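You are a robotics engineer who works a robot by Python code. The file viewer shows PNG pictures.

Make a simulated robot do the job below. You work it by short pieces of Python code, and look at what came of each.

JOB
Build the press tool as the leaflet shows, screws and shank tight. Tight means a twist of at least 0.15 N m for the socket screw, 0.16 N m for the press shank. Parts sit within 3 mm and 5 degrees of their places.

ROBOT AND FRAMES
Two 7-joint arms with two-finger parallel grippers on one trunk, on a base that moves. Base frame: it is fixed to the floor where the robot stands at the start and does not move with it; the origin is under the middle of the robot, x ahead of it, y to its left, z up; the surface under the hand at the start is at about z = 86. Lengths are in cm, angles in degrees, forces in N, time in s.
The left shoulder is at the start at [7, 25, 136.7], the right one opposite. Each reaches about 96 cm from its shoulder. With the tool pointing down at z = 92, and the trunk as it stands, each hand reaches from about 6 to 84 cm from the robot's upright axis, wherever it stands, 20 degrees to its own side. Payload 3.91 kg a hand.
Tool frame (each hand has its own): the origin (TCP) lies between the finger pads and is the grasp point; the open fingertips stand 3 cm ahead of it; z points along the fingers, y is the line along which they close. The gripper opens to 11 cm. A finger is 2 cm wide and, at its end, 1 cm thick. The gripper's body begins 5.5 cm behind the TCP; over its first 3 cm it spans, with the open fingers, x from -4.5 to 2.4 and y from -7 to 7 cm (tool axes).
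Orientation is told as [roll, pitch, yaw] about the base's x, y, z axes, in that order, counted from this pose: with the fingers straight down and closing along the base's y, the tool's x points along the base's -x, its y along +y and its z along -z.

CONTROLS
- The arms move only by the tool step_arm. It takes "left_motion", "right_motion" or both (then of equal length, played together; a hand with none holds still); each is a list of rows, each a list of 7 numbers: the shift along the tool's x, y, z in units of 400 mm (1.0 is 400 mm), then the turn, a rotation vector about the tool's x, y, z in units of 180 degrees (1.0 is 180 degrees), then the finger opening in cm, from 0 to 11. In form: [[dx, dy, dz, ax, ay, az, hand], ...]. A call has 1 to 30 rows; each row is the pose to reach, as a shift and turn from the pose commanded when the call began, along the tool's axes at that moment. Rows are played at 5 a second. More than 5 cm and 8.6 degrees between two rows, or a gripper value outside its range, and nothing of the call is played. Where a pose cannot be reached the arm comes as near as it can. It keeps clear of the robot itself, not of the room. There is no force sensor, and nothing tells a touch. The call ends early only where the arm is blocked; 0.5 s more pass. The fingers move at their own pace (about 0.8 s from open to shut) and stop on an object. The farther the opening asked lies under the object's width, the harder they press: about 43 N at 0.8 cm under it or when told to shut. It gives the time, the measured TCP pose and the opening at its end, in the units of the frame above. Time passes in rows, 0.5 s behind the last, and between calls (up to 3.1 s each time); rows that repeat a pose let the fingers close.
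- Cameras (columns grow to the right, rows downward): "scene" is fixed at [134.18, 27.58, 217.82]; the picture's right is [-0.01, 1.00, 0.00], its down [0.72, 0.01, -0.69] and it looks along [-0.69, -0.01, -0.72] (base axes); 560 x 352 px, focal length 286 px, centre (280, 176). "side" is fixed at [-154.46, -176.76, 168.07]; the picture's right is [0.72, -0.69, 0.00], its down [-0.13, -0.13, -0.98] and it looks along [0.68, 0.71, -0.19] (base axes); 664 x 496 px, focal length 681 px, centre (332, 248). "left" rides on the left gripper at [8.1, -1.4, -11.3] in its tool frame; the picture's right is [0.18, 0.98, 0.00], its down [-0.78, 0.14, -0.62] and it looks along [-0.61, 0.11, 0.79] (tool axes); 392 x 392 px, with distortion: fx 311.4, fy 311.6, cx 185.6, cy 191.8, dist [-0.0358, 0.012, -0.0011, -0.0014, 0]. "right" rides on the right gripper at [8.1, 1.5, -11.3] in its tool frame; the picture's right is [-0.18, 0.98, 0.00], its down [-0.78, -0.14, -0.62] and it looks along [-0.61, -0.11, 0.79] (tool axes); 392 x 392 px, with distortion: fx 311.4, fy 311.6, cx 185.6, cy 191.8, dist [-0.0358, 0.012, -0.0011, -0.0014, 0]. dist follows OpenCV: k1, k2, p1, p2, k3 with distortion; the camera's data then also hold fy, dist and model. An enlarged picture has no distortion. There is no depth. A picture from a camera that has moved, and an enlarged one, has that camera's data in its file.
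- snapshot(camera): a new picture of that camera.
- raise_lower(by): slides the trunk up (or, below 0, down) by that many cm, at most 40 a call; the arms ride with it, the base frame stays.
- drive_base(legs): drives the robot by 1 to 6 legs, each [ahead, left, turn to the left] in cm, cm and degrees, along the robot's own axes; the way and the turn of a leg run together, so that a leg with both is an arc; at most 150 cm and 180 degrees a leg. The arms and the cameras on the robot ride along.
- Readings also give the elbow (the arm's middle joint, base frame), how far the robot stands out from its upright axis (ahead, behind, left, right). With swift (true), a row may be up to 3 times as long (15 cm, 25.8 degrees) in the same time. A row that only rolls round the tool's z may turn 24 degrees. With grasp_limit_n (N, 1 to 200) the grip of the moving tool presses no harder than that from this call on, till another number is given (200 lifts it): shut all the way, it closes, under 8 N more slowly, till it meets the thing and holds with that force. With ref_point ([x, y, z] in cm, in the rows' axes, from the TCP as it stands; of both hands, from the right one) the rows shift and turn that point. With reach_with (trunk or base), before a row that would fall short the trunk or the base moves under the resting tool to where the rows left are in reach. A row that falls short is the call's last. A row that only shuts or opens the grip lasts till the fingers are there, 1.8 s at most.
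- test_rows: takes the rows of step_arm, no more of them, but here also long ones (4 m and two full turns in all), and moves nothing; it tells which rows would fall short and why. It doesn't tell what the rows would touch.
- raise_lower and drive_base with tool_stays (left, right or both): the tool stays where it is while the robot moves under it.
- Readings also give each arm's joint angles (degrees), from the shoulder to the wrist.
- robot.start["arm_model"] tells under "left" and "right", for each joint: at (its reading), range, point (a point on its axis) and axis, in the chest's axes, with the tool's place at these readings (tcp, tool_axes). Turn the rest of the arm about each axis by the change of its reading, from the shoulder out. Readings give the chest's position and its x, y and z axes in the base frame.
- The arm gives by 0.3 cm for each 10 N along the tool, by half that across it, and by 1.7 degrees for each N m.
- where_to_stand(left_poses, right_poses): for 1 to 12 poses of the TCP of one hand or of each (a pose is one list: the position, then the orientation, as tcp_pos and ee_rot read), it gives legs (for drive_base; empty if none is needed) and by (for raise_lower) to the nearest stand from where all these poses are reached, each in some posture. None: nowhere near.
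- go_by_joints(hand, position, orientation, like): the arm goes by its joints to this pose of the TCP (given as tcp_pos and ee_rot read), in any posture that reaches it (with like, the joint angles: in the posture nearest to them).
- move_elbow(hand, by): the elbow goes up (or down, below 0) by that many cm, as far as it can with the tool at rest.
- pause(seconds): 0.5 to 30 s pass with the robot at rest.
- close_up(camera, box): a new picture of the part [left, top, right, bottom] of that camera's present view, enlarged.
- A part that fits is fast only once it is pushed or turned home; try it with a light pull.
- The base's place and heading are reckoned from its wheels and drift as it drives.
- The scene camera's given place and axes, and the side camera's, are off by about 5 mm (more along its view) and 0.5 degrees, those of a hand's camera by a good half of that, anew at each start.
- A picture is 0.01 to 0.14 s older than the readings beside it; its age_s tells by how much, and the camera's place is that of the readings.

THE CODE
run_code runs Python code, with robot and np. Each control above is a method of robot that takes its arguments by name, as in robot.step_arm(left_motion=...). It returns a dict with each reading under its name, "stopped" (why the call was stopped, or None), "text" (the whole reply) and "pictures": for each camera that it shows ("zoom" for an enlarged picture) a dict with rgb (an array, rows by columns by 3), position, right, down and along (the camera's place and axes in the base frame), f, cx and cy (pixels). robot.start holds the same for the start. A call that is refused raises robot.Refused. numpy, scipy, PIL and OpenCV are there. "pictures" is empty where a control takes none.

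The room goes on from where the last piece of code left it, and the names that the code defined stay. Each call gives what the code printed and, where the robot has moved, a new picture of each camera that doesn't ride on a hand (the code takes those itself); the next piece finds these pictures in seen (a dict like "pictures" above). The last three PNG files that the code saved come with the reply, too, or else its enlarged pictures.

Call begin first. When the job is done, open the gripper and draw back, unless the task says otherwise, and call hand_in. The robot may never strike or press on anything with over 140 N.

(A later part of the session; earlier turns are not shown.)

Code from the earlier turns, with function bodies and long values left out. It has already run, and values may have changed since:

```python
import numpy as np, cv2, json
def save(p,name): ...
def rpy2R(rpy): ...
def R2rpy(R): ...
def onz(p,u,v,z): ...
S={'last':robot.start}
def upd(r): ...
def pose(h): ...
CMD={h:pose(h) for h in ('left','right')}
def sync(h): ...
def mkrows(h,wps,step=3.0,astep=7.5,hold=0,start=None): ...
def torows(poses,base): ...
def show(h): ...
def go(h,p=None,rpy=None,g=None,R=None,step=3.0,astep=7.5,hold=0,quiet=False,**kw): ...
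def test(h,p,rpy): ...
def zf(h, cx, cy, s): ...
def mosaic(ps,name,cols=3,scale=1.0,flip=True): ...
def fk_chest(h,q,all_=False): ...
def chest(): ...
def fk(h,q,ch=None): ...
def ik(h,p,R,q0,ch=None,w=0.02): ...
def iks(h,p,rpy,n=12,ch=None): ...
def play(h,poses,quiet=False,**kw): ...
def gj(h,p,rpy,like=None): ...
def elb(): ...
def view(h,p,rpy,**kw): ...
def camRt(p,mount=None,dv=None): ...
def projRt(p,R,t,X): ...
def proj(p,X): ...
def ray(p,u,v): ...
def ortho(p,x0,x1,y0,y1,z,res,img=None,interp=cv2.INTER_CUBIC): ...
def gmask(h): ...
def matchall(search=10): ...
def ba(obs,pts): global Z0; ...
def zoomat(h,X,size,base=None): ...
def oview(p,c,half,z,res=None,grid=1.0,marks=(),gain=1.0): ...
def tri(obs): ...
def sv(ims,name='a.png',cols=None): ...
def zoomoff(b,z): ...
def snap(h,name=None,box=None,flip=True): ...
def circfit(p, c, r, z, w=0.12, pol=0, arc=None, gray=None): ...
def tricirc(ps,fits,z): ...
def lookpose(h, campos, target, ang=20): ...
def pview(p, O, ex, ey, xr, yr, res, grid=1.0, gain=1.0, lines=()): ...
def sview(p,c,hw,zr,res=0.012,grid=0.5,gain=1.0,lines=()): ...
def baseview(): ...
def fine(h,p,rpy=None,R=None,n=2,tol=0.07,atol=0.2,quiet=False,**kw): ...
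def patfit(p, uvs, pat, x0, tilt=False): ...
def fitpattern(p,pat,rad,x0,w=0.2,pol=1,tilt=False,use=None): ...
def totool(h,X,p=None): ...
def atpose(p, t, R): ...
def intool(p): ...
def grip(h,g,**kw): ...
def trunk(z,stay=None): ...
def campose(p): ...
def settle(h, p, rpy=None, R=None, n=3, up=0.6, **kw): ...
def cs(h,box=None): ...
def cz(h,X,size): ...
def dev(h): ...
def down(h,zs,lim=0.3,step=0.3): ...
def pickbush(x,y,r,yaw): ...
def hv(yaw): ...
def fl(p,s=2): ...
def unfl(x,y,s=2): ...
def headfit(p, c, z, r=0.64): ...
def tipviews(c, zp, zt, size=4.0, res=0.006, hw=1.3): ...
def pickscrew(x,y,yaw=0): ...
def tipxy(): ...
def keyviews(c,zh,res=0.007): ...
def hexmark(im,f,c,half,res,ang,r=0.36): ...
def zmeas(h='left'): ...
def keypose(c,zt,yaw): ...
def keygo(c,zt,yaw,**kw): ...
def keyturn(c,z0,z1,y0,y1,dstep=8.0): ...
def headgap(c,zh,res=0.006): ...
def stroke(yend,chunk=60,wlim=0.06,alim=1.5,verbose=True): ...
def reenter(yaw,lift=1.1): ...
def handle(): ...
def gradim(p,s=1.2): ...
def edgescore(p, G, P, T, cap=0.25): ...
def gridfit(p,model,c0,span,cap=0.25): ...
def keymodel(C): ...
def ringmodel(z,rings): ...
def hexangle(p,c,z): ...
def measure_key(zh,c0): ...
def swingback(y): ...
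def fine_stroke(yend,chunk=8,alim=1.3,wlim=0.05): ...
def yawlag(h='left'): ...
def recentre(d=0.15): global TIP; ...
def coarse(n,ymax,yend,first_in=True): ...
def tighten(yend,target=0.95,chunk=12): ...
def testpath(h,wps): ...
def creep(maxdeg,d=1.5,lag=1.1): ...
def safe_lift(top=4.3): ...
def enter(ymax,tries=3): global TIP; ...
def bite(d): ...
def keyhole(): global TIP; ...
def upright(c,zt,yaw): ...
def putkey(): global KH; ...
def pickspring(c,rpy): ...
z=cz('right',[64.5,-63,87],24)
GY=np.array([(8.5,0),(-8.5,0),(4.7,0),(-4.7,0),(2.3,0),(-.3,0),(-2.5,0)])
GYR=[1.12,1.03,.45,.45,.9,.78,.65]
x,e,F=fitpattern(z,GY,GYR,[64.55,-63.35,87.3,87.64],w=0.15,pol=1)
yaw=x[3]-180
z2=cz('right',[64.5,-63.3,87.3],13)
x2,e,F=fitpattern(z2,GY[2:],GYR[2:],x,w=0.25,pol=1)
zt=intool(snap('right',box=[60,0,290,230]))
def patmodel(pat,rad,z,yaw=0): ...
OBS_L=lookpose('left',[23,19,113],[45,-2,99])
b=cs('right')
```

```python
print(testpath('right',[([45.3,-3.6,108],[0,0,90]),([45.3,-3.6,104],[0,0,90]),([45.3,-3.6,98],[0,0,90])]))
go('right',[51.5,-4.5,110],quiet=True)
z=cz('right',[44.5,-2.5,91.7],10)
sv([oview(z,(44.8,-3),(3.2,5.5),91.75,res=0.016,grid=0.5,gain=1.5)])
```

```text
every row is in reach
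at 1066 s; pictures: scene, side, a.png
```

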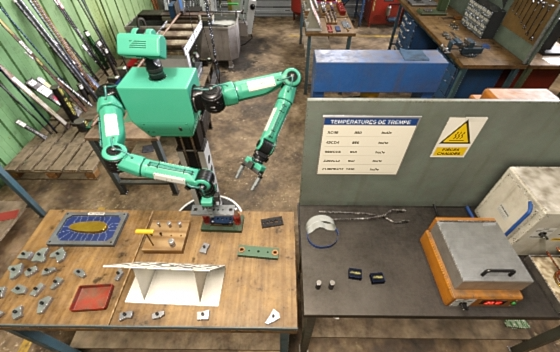

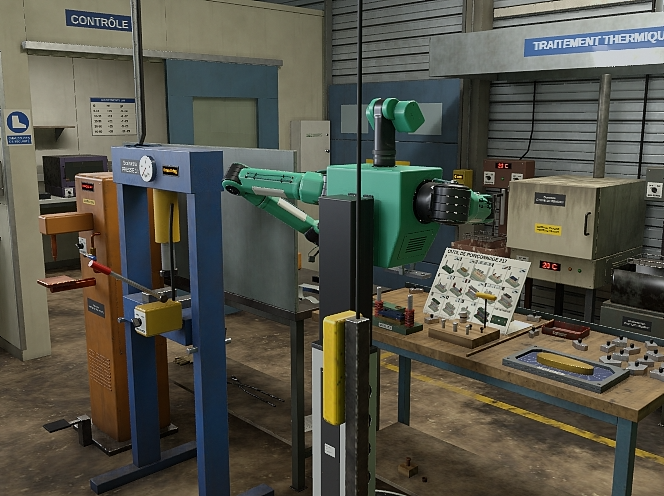

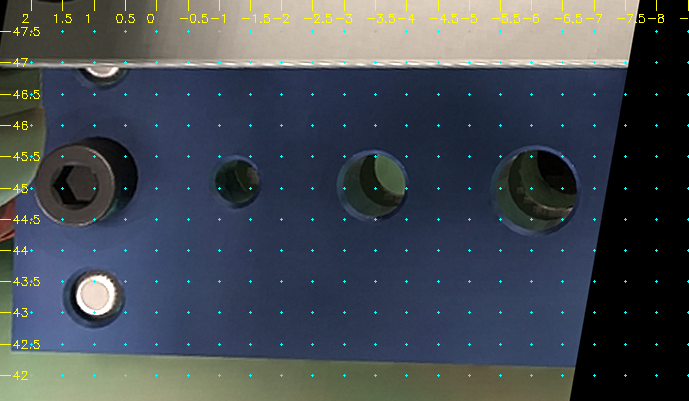

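```python
PC=np.array([45.04,-3.76]); PY=88.35
T=np.array([*PC,0])+0.08*hv(PY)+0.02*hv(PY+90)
go('right',T+[0,0,108],[0,0,PY],quiet=True); go('right',T+[0,0,104.5],step=1); print(*dev('right'))
PL=PC+8.5*hv(PY)[:2]; PR=PC-8.5*hv(PY)[:2]
def postviews(h,zt=102.7):
    b=snap(h); ims=[]
    for c in (PL,PR):
        o=zoomat(h,[*c,101.5],6,b); ims.append(sview(o,c,2.0,(99,zt+1.2),res=0.009,gain=1.3))
        oo=camRt(o)[1]; d=np.array([c[0]-oo[0],c[1]-oo[1]]); d/=np.linalg.norm(d); print('right dir',np.round([d[1],-d[0]],2))
    return ims
ims=postviews('left')
go('left',*lookpose('left',[30,26,118],[45,-3,101])); print(elb())
ims+=postviews('left'); sv(ims,'a.png',2)
```

```text
right pos [44.97, -3.81, 104.64] rot [0.1, 0.0, 88.5] grip 5.59 J [76.6, -20.9, -106.7, 70.8, 81.5, -74.9, 6.0] t 1068.4
[-0.05 -0.13  0.14] [0.  0.1 0.1]
right dir [-0.55 -0.84]
right dir [-0.82 -0.57]
left pos [37.56, 14.45, 115.14] rot [0.3, -42.2, -63.0] grip 10.98 J [83.9, 110.9, -108.6, 123.6, 121.1, -46.3, -72.7] t 1069.6
(array([ -2.42,  32.4 , 143.5 ]), 34.1)
right dir [-0.82 -0.58]
right dir [-0.93 -0.36]
at 1070 s; pictures: scene, side, a.png
```

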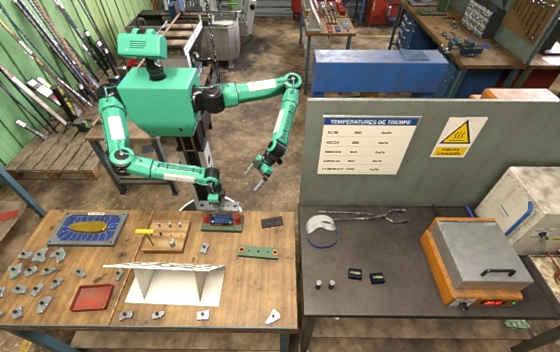

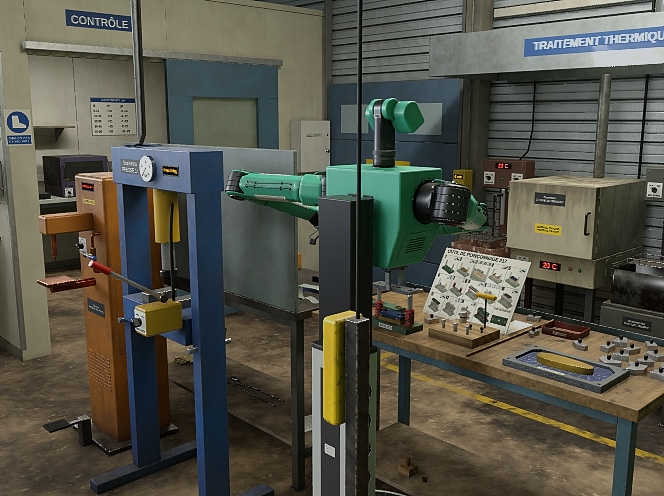

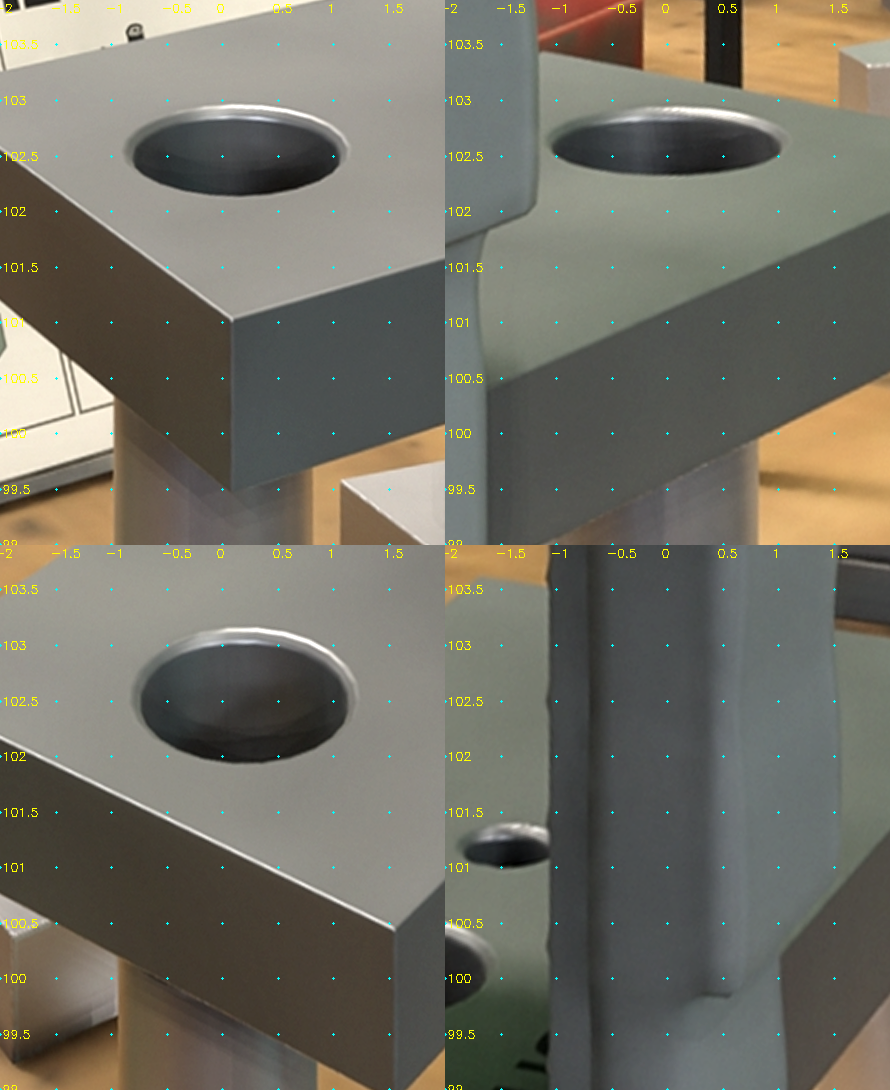

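```python
import inspect
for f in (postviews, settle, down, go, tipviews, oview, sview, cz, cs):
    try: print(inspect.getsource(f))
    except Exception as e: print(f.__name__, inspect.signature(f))
print(CMD['right'] if isinstance(CMD,dict) else CMD)
show()
```

```text
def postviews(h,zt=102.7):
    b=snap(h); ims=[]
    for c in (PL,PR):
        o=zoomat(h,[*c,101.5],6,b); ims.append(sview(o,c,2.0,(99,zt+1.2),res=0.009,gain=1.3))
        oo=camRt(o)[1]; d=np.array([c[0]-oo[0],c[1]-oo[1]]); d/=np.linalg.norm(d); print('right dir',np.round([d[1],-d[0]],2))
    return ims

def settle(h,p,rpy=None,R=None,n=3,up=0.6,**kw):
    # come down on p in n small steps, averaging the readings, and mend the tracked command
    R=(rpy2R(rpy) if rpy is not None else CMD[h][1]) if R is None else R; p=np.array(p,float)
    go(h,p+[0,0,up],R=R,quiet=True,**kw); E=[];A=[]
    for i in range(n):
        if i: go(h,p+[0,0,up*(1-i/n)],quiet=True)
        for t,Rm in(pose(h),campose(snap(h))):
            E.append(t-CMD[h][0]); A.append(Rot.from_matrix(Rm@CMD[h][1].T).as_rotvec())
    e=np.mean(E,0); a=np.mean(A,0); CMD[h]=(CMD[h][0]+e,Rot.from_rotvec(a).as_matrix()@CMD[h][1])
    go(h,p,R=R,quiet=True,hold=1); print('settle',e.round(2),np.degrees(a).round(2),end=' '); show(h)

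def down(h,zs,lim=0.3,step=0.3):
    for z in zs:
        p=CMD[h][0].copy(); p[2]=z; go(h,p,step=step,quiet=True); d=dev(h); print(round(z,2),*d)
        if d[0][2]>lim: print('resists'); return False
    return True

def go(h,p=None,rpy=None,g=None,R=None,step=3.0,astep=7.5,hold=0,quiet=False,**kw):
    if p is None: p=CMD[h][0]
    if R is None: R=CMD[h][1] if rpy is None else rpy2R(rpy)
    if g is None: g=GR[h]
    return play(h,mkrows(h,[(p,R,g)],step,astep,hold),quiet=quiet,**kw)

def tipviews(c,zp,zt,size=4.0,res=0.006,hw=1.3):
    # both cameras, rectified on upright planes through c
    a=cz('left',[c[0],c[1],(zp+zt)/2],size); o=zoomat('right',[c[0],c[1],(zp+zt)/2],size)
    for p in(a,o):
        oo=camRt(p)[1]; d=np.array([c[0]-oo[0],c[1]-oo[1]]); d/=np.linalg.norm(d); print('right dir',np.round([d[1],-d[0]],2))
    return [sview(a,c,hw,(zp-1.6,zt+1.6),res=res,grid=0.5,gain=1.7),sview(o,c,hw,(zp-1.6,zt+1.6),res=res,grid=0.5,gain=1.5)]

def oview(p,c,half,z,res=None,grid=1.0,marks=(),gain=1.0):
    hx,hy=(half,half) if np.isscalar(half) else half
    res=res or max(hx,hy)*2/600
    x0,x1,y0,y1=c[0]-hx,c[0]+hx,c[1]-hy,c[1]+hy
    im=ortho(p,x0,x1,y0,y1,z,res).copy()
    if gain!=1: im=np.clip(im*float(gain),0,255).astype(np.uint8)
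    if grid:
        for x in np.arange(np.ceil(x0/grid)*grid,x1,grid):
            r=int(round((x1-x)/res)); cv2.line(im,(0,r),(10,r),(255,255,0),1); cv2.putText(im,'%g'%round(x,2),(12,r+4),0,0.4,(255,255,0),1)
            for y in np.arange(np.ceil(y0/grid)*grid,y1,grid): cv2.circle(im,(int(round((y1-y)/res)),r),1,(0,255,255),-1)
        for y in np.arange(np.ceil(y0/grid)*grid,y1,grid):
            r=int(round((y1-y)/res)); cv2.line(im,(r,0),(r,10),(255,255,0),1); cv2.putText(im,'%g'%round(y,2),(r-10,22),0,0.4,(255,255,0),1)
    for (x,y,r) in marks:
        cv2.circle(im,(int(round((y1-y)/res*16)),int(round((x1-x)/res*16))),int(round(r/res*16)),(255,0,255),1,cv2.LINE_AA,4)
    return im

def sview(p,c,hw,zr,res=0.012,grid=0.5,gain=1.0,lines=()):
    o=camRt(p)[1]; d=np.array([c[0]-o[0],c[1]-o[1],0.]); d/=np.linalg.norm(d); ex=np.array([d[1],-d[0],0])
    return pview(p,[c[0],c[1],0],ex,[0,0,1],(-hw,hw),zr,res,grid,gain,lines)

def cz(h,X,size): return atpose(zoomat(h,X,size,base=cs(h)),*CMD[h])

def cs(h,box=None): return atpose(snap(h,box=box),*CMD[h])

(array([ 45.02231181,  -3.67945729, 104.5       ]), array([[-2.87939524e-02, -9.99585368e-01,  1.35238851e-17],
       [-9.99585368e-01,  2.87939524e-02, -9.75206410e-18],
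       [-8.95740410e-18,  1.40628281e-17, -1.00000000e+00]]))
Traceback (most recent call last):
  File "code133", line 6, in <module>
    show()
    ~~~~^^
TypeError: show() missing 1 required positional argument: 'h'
at 1070 s; pictures: none, as the robot has not moved
```

```python
print(PL,PR)
go('right',CMD['right'][0]+[0.18,0.12,0],hold=1)
ims=postviews('left'); sv(ims,'a.png',2)
b=snap('left'); from PIL import Image
Image.fromarray(b['rgb']).resize((784,784)).save('b.png')
```

```text
[45.2847486   4.73647563] [ 44.7952514  -12.25647563]
right pos [45.1, -3.67, 104.65] rot [0.1, 0.1, 88.5] grip 5.59 J [76.5, -21.1, -106.6, 70.3, 81.6, -75.0, 5.7] t 1070.2
right dir [-0.82 -0.57]
right dir [-0.93 -0.35]
at 1070 s; pictures: scene, side, a.png, b.png
```

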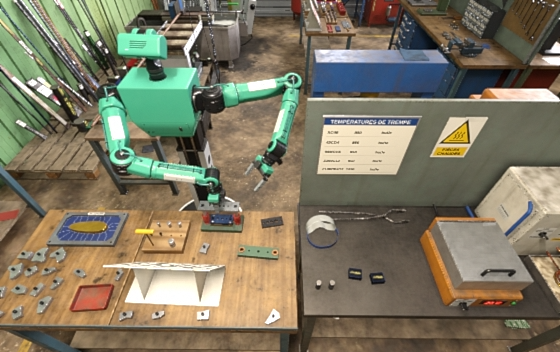

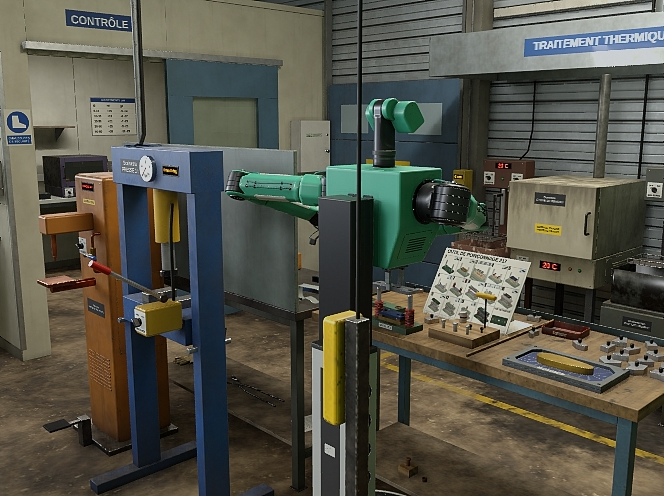

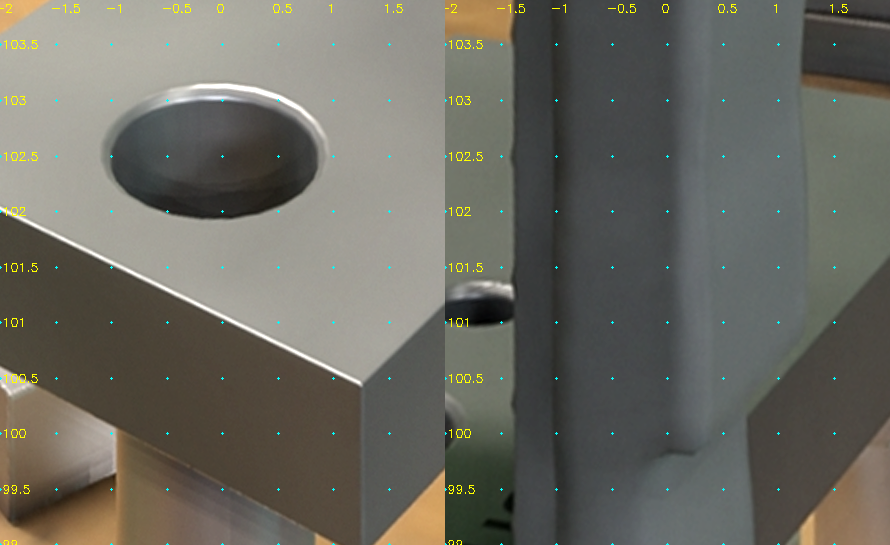

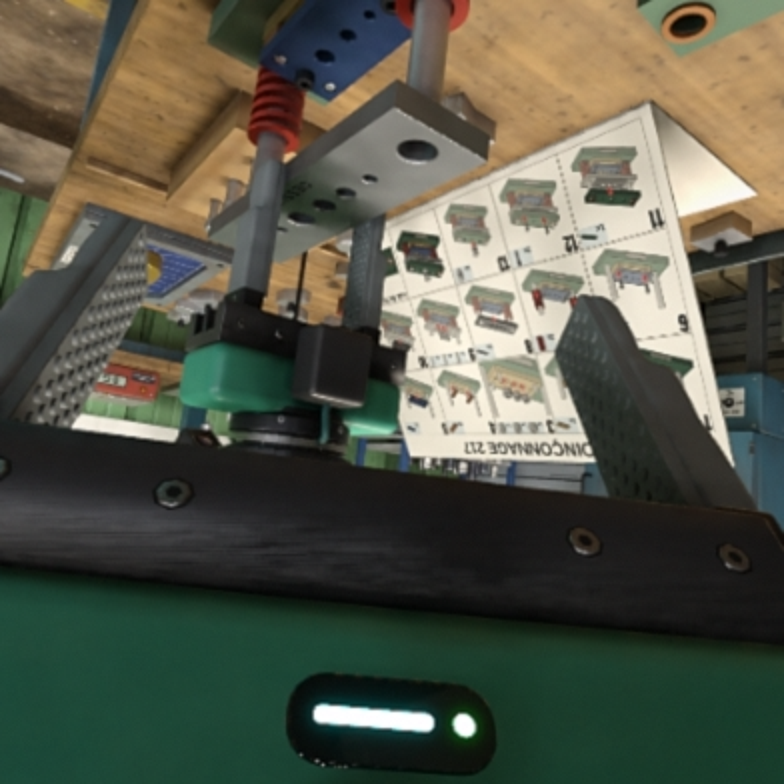

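```python
ok=down('right',[104.2,103.9,103.7,103.5,103.2,102.9],lim=0.25)
show('right')
ims=postviews('left',102); 
b=cs('right'); Image.fromarray(b['rgb']).resize((784,784)).save('b.png'); sv(ims,'a.png',2)
```

```text
104.2 [-0.03 -0.15 -0.08] [-0.1  0.1  0.1]
103.9 [-0.05 -0.09  0.01] [-0.1  0.1  0.1]
103.7 [ 0.06 -0.06  0.09] [-0.1  0.1  0.1]
103.5 [-0.04 -0.19 -0.01] [-0.1  0.1 -0.1]
103.2 [-0.   -0.04  0.23] [-0.2  0.1 -0.2]
102.9 [ 0.03 -0.22  0.04] [-0.2  0.1 -0.1]
right pos [45.23, -3.78, 102.94] rot [0.1, 0.2, 88.3] grip 5.59 J [74.9, -21.4, -107.5, 68.7, 80.8, -74.2, 5.1] t 1074.1
right dir [-0.82 -0.58]
right dir [-0.93 -0.36]
at 1074 s; pictures: scene, side, b.png, a.png
```

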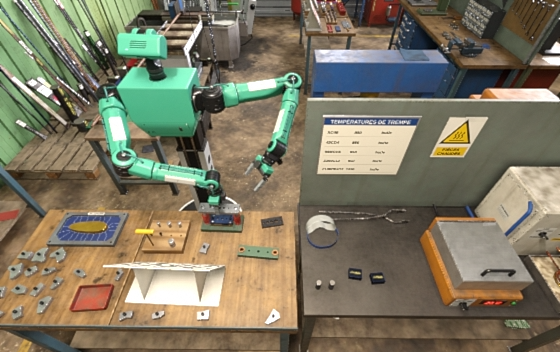

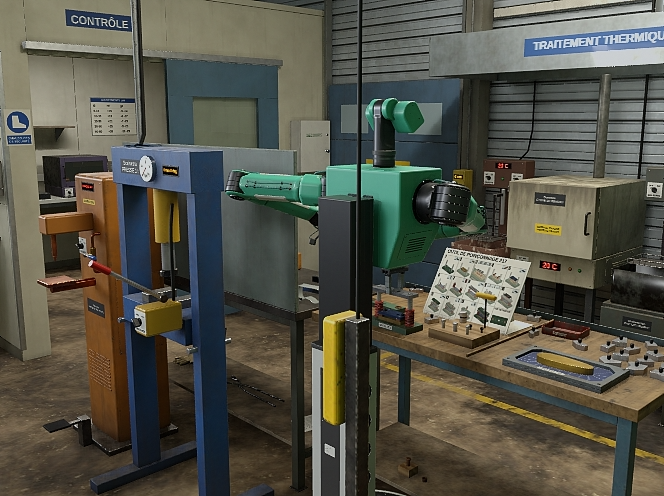

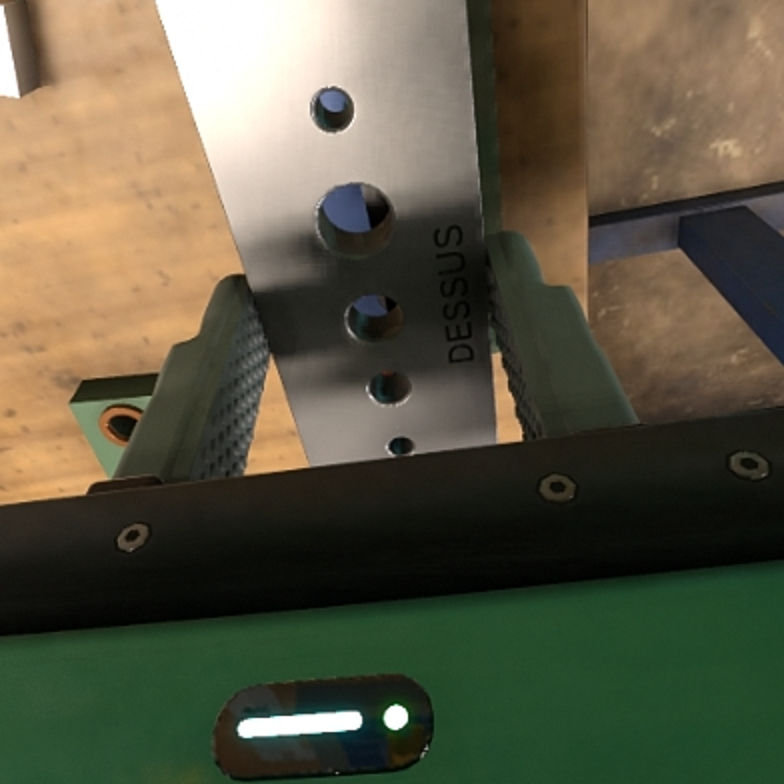

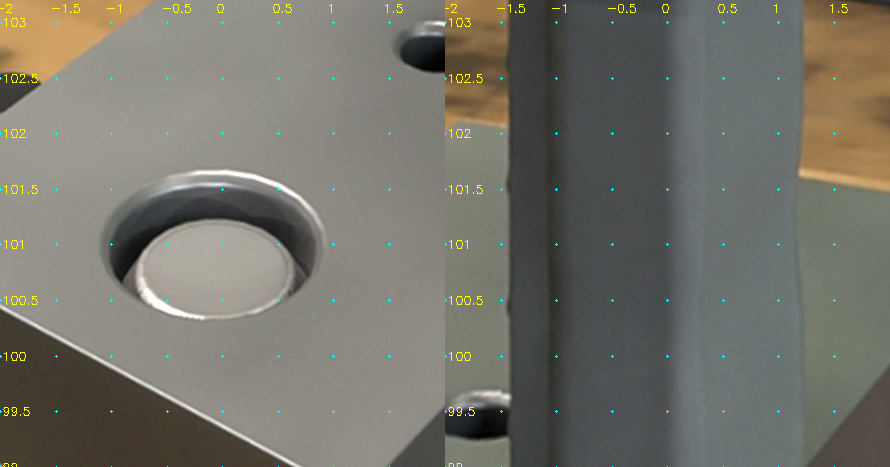

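```python
ok=down('right',[102.4,101.8,101.0,100.2,99.4,98.8],lim=0.3,step=0.4)
show('right')
b=snap('left'); o=zoomat('left',[*PL,96],10,b)
sv([sview(o,PL,3.5,(90,102),res=0.015,gain=1.3)],'a.png',1); Image.fromarray(b['rgb']).resize((784,784)).save('b.png')
```

```text
102.4 [-0.06 -0.03  0.1 ] [-0.2  0.1 -0.2]
101.8 [-0.   -0.19 -0.02] [-0.1  0.1 -0.2]
101.0 [-0.11 -0.16  0.1 ] [-0.2  0.1 -0.2]
100.2 [-0.04 -0.15  0.03] [-0.2  0.1 -0.2]
99.4 [ 0.07 -0.14  0.11] [-0.1  0.1 -0.2]
98.8 [ 0.02 -0.    0.02] [-0.2  0.1 -0.2]
right pos [45.22, -3.56, 98.82] rot [0.1, 0.2, 88.2] grip 5.59 J [70.9, -22.4, -110.4, 64.5, 78.9, -71.2, 3.5] t 1078.3
at 1078 s; pictures: scene, side, a.png, b.png
```

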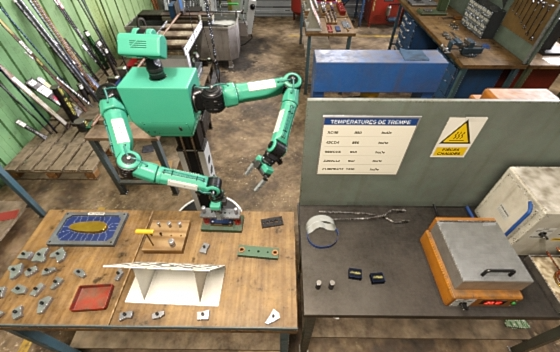

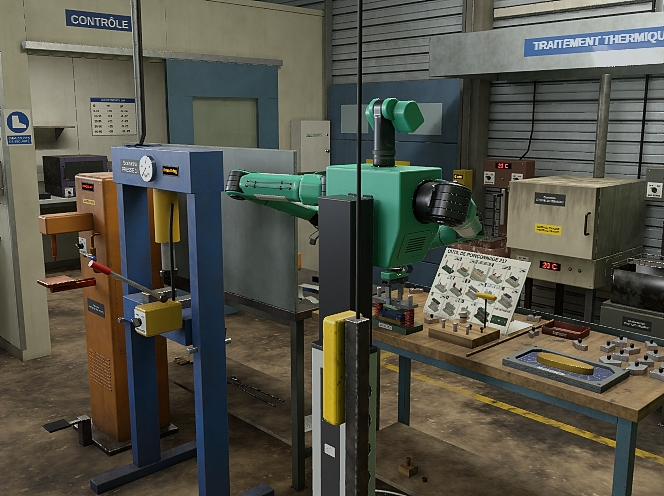

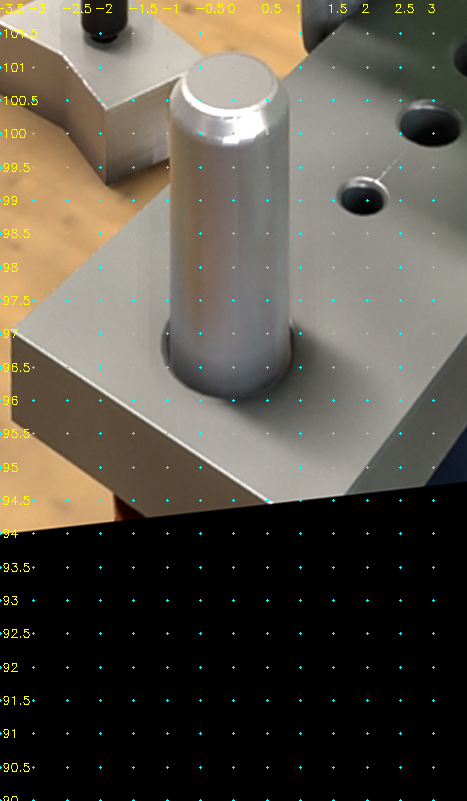

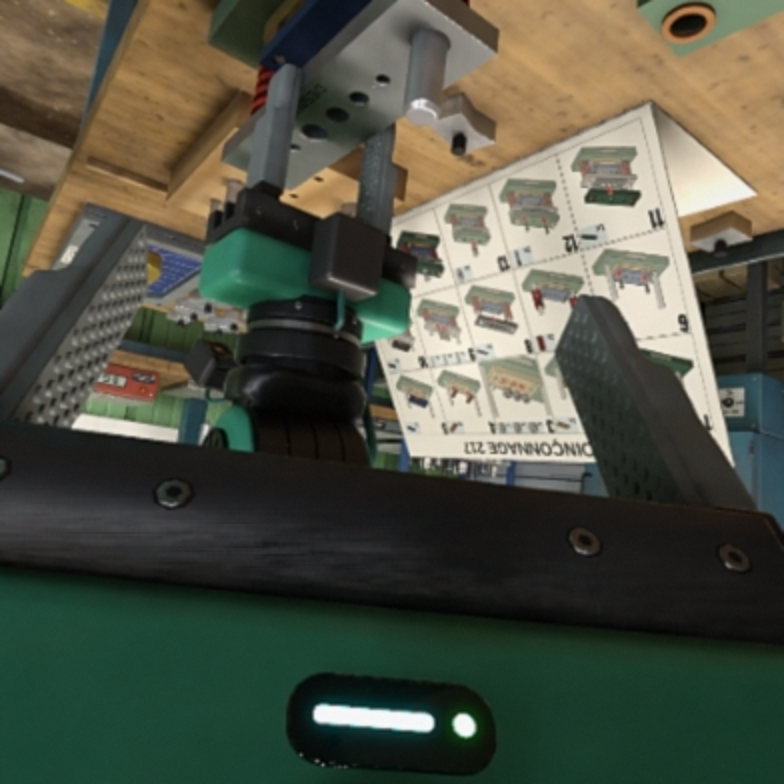

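```python
ok=down('right',[98.5,98.3,98.15,98.0,97.85],lim=0.22,step=0.4)
show('right')
b=snap('left'); o=zoomat('left',[*PL,96],10,b)
sv([sview(o,PL,3.5,(90,102),res=0.015,gain=1.3)],'a.png',1)
z=robot.close_up(camera='side',box=[365,275,435,335])['pictures']['zoom']; Image.fromarray(z['rgb']).save('b.png')
```

```text
98.5 [-0.   -0.16  0.02] [-0.2  0.1 -0.2]
98.3 [-0.05 -0.18  0.15] [-0.1  0.1 -0.2]
98.15 [-0.   -0.03  0.  ] [ 0.   0.1 -0.1]
98.0 [-0.   -0.03  0.12] [ 0.   0.2 -0. ]
97.85 [-0.   -0.03  0.27] [ 0.   0.3 -0.1]
resists
right pos [45.2, -3.59, 98.12] rot [0.3, 0.0, 88.2] grip 5.59 J [70.1, -22.4, -110.7, 63.7, 78.6, -70.7, 3.0] t 1080.5
at 1081 s; pictures: scene, side, a.png, b.png
```

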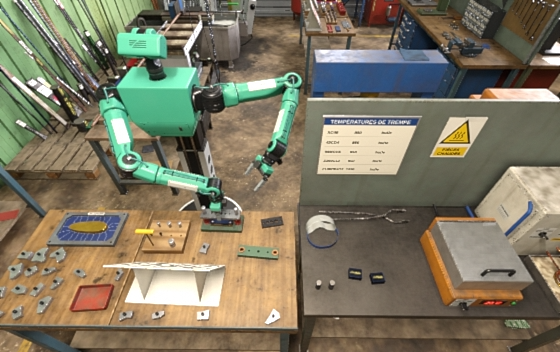

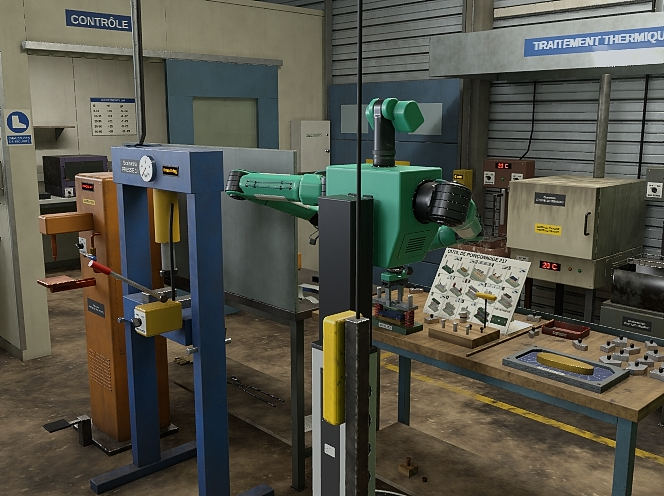

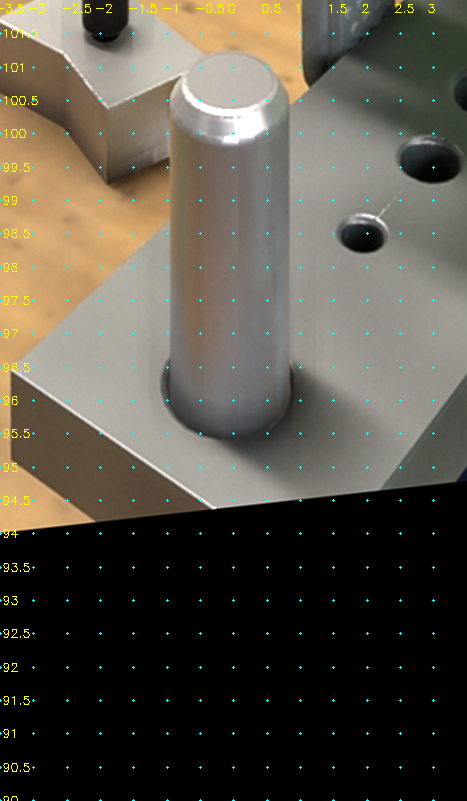

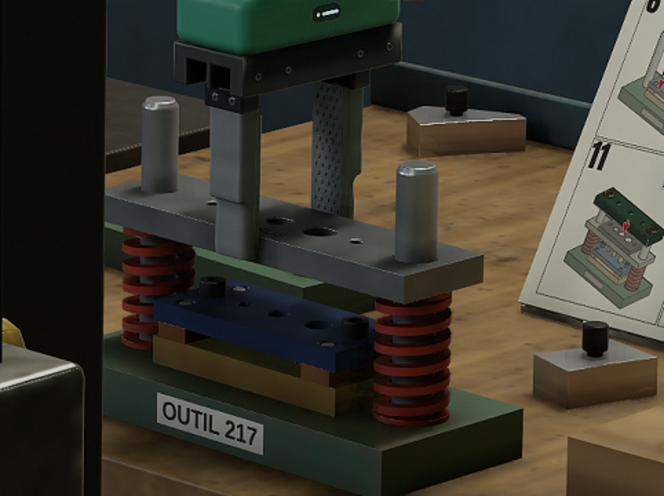

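```python
p=CMD['right'][0].copy(); p[2]=98.08; go('right',p,quiet=True)
grip('right',7.5)
p[2]=103; go('right',p,step=2); 
b=cs('right'); Image.fromarray(b['rgb']).resize((784,784)).save('b.png')
o=cz('right',[45.1,-3.7,96.3],13)
sv([oview(o,[45.1,-3.7],(3.5,6.5),96.3,res=0.012,gain=1.2)],'a.png',1)
```

```text
grip right 7.47 [45.23, -3.55, 98.1] [0.3, 0.0, 88.2]
right pos [45.28, -3.72, 103.05] rot [0.3, 0.0, 88.2] grip 7.47 J [74.1, -21.2, -106.7, 68.5, 79.9, -74.6, 4.8] t 1082.8
at 1083 s; pictures: scene, side, b.png, a.png
```

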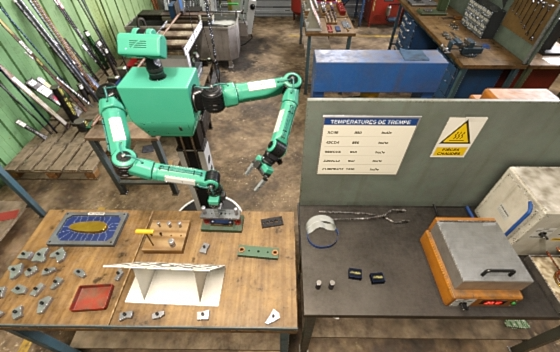

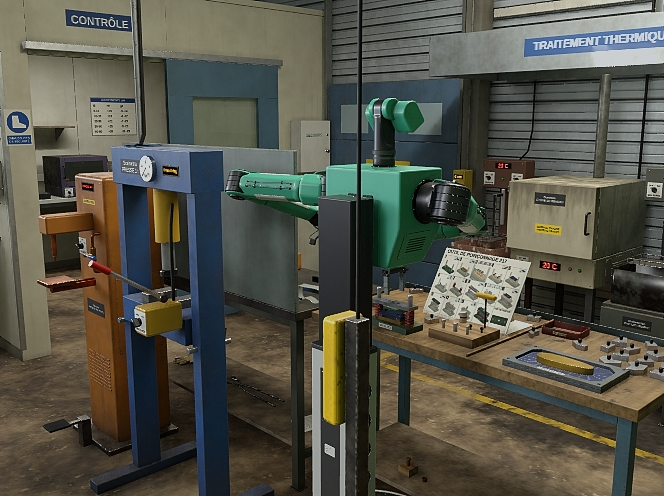

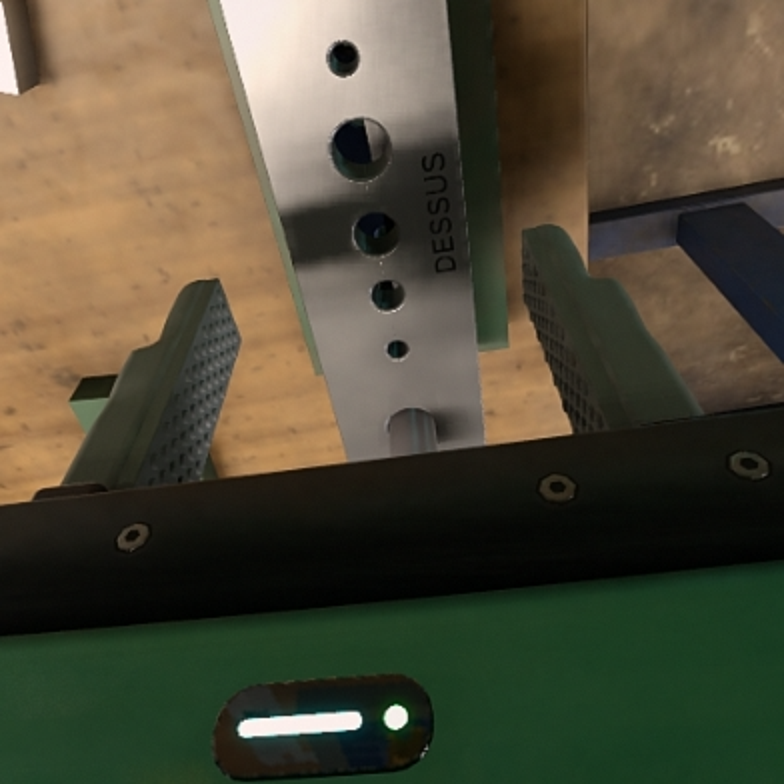

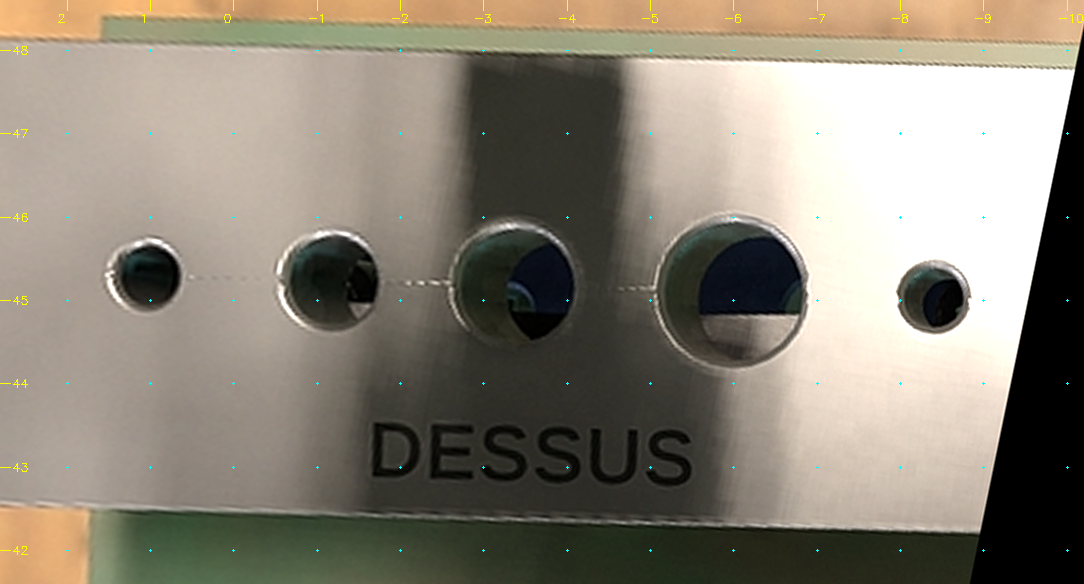

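```python
GPAT=np.array([[4.7,0],[2.5,0],[0.3,0],[-2.3,0],[-4.7,0]])
x,e,F=fitpattern(o,GPAT,[0.44,0.6,0.75,0.91,0.44],[45.18,-3.68,96.35,88.35],w=0.12,pol=0); print(x.round(3),e); print(np.round(F,3))
GP_R=x.copy()
go('right',[45.2,-3.6,108],quiet=True)
go('right',[48.9,-29,108],[0,0,88.35],g=4)
settle('right',[48.9,-29,101],[0,0,88.35])
b=cs('right'); Image.fromarray(b['rgb']).resize((784,784)).save('b.png')
o=cz('right',[48.9,-31.2,92.6],15)
sv([oview(o,[48.9,-31.2],(3,7),92.6,res=0.014,gain=1.2)],'a.png',1)
z=robot.close_up(camera='side',box=[425,285,510,350])['pictures']['zoom']; Image.fromarray(z['rgb']).save('c.png')
```

```text
[45.147 -3.646 96.264 88.506] 0.3491050206917524
[[ 4.5281e+01  1.0550e+00  3.8200e-01  9.0000e-03]
 [ 4.5210e+01 -1.1560e+00  5.7100e-01  9.0000e-03]
 [ 4.5149e+01 -3.3410e+00  7.2000e-01  8.0000e-03]
 [ 4.5067e+01 -5.9640e+00  8.8100e-01  1.2000e-02]
 [ 4.5038e+01 -8.3390e+00  3.9700e-01  8.0000e-03]]
right pos [48.74, -29.21, 107.99] rot [0.3, 0.0, 88.2] grip 3.97 J [82.7, 15.8, -106.5, 106.2, 77.7, -74.3, 4.6] t 1086.5
settle [-0.01 -0.17 -0.03] [ 0.04  0.25 -0.11] right pos [48.89, -29.11, 100.95] rot [-0.3, 0.1, 88.3] grip 3.97 J [77.2, 14.1, -110.7, 101.0, 71.8, -69.7, 4.1] t 1089.1
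at 1089 s; pictures: scene, side, b.png, a.png, c.png
```

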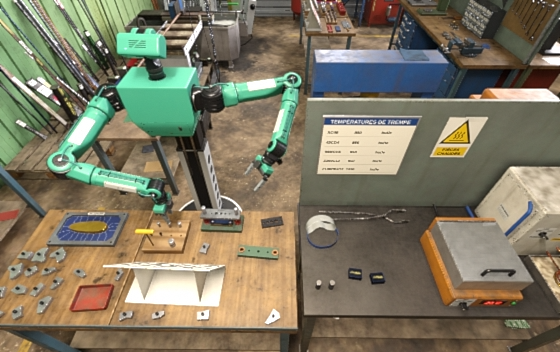

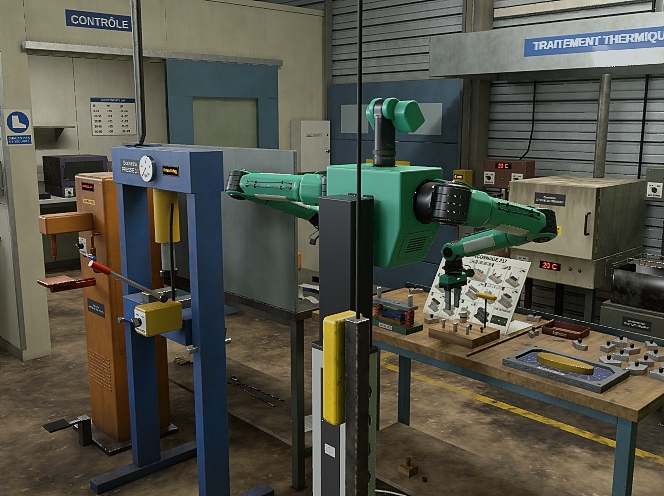

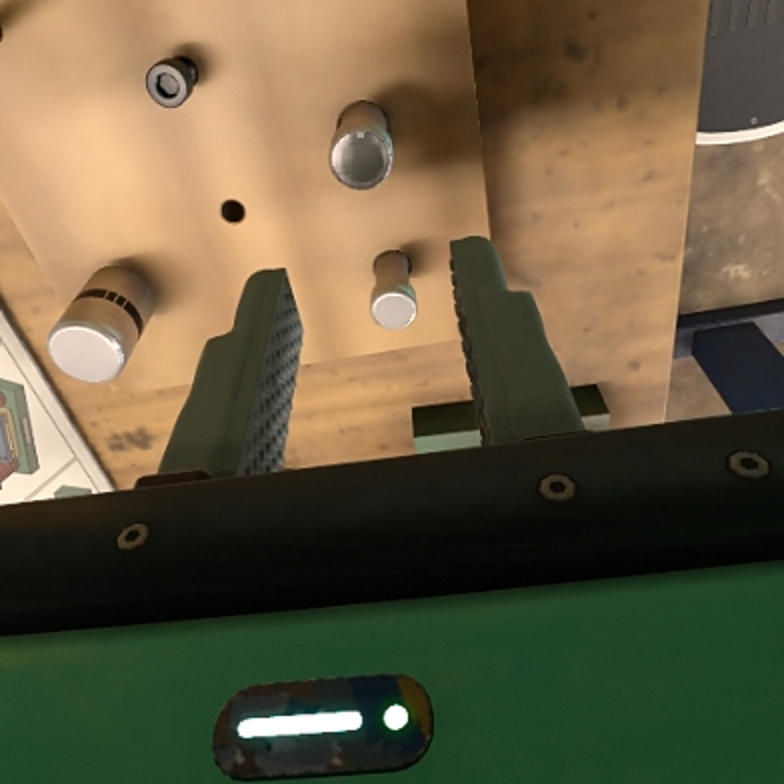

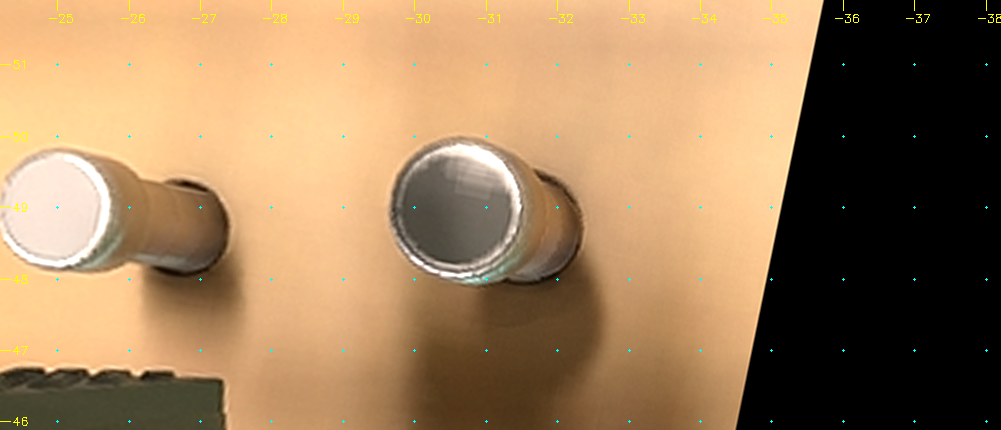

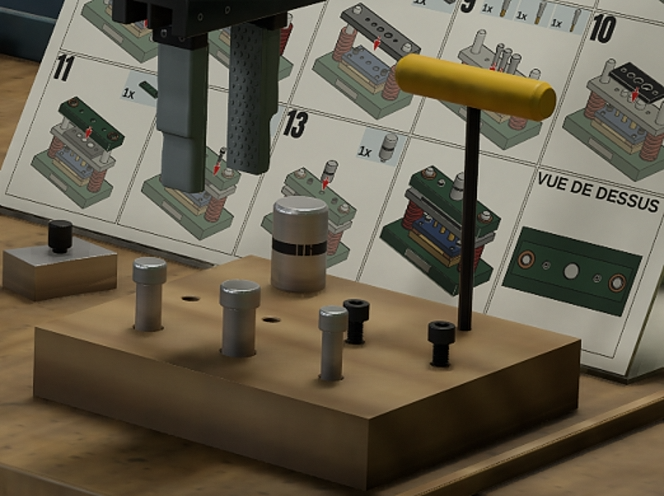

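```python
PYW=88.5
def punchtop(x,y,r,zt=92.6):
    z=cz('right',[x,y,zt],3.5); f=circfit(z,(x,y),r,zt,w=0.2,pol=0); f=circfit(z,f,f[2],zt,w=0.08,pol=0)
    return f,oview(z,(x,y),1.4,zt,res=0.007,grid=0.5,marks=[f[:3]],gain=1.0)
ims=[]
go('right',[48.9,-36.1,101],[0,0,PYW],g=3.2,quiet=True)
f,im=punchtop(48.9,-36.1,0.6); print(f); ims.append(im)
settle('right',[48.9,-36.1,96.5],[0,0,PYW])
f,im=punchtop(48.9,-36.1,0.6); print(f); ims.append(im)
sv(ims,'a.png',2)
z=robot.close_up(camera='side',box=[425,285,510,350])['pictures']['zoom']; Image.fromarray(z['rgb']).save('c.png')
```

```text
[ 4.89065433e+01 -3.61185509e+01  5.88747108e-01  8.91757035e-03]
settle [ 0.   -0.03 -0.04] [-0.06 -0.15 -0.21] right pos [48.86, -36.22, 96.42] rot [-0.1, 0.2, 88.8] grip 3.17 J [74.5, 22.3, -114.4, 102.8, 67.0, -65.0, -0.1] t 1092.6
[ 4.89807642e+01 -3.60705577e+01  6.27930854e-01  2.91312916e-03]
at 1093 s; pictures: scene, side, a.png, c.png
```

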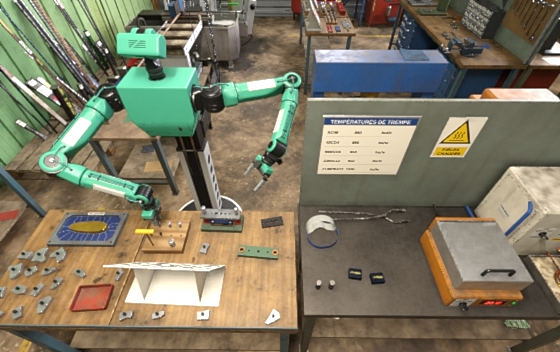

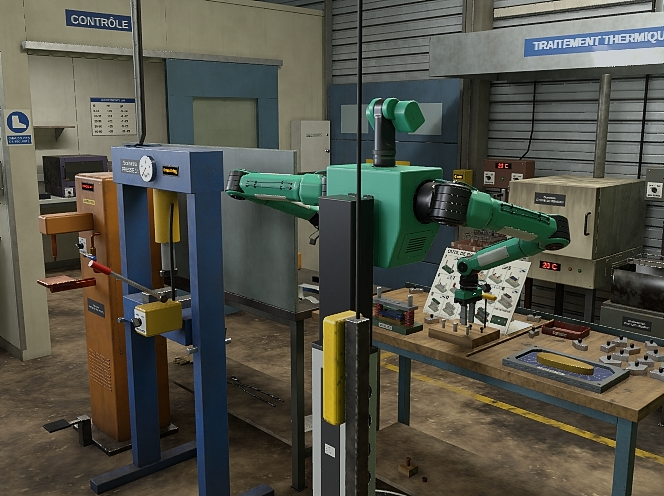

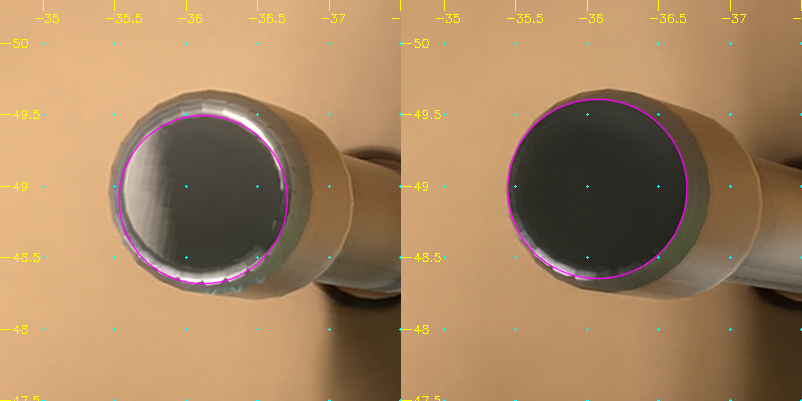

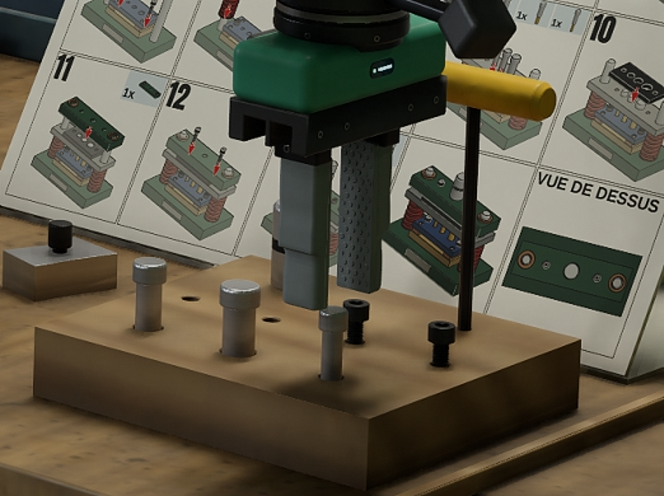

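```python
go('right',[48.96,-36.12,94.8],step=1)
grip('right',0,grasp_limit_n=35)
go('right',CMD['right'][0]+[0,0,4.5],step=0.7); 
z=robot.close_up(camera='side',box=[425,275,510,340])['pictures']['zoom']; Image.fromarray(z['rgb']).save('c.png')
p=intool(zoomat('right',CMD['right'][0]+[0,0,-4],9))
sv([sview(p,[0,0],1.5,(-10,-1),res=0.012,gain=1.2),oview(p,[0,0],1.4,-2.2,res=0.007,grid=0.5)],'a.png',2)
```

```text
right pos [49.11, -36.03, 94.79] rot [-0.1, 0.1, 88.8] grip 3.17 J [72.9, 21.6, -114.8, 100.7, 65.9, -64.0, -0.6] t 1094.0
grip right 1.23 [49.14, -36.06, 94.83] [0.1, -0.2, 88.9]
right pos [49.02, -36.11, 99.37] rot [0.2, -0.2, 88.8] grip 1.23 J [76.9, 23.2, -113.1, 105.3, 69.3, -66.7, 0.0] t 1097.2
at 1097 s; pictures: scene, side, c.png, a.png
```

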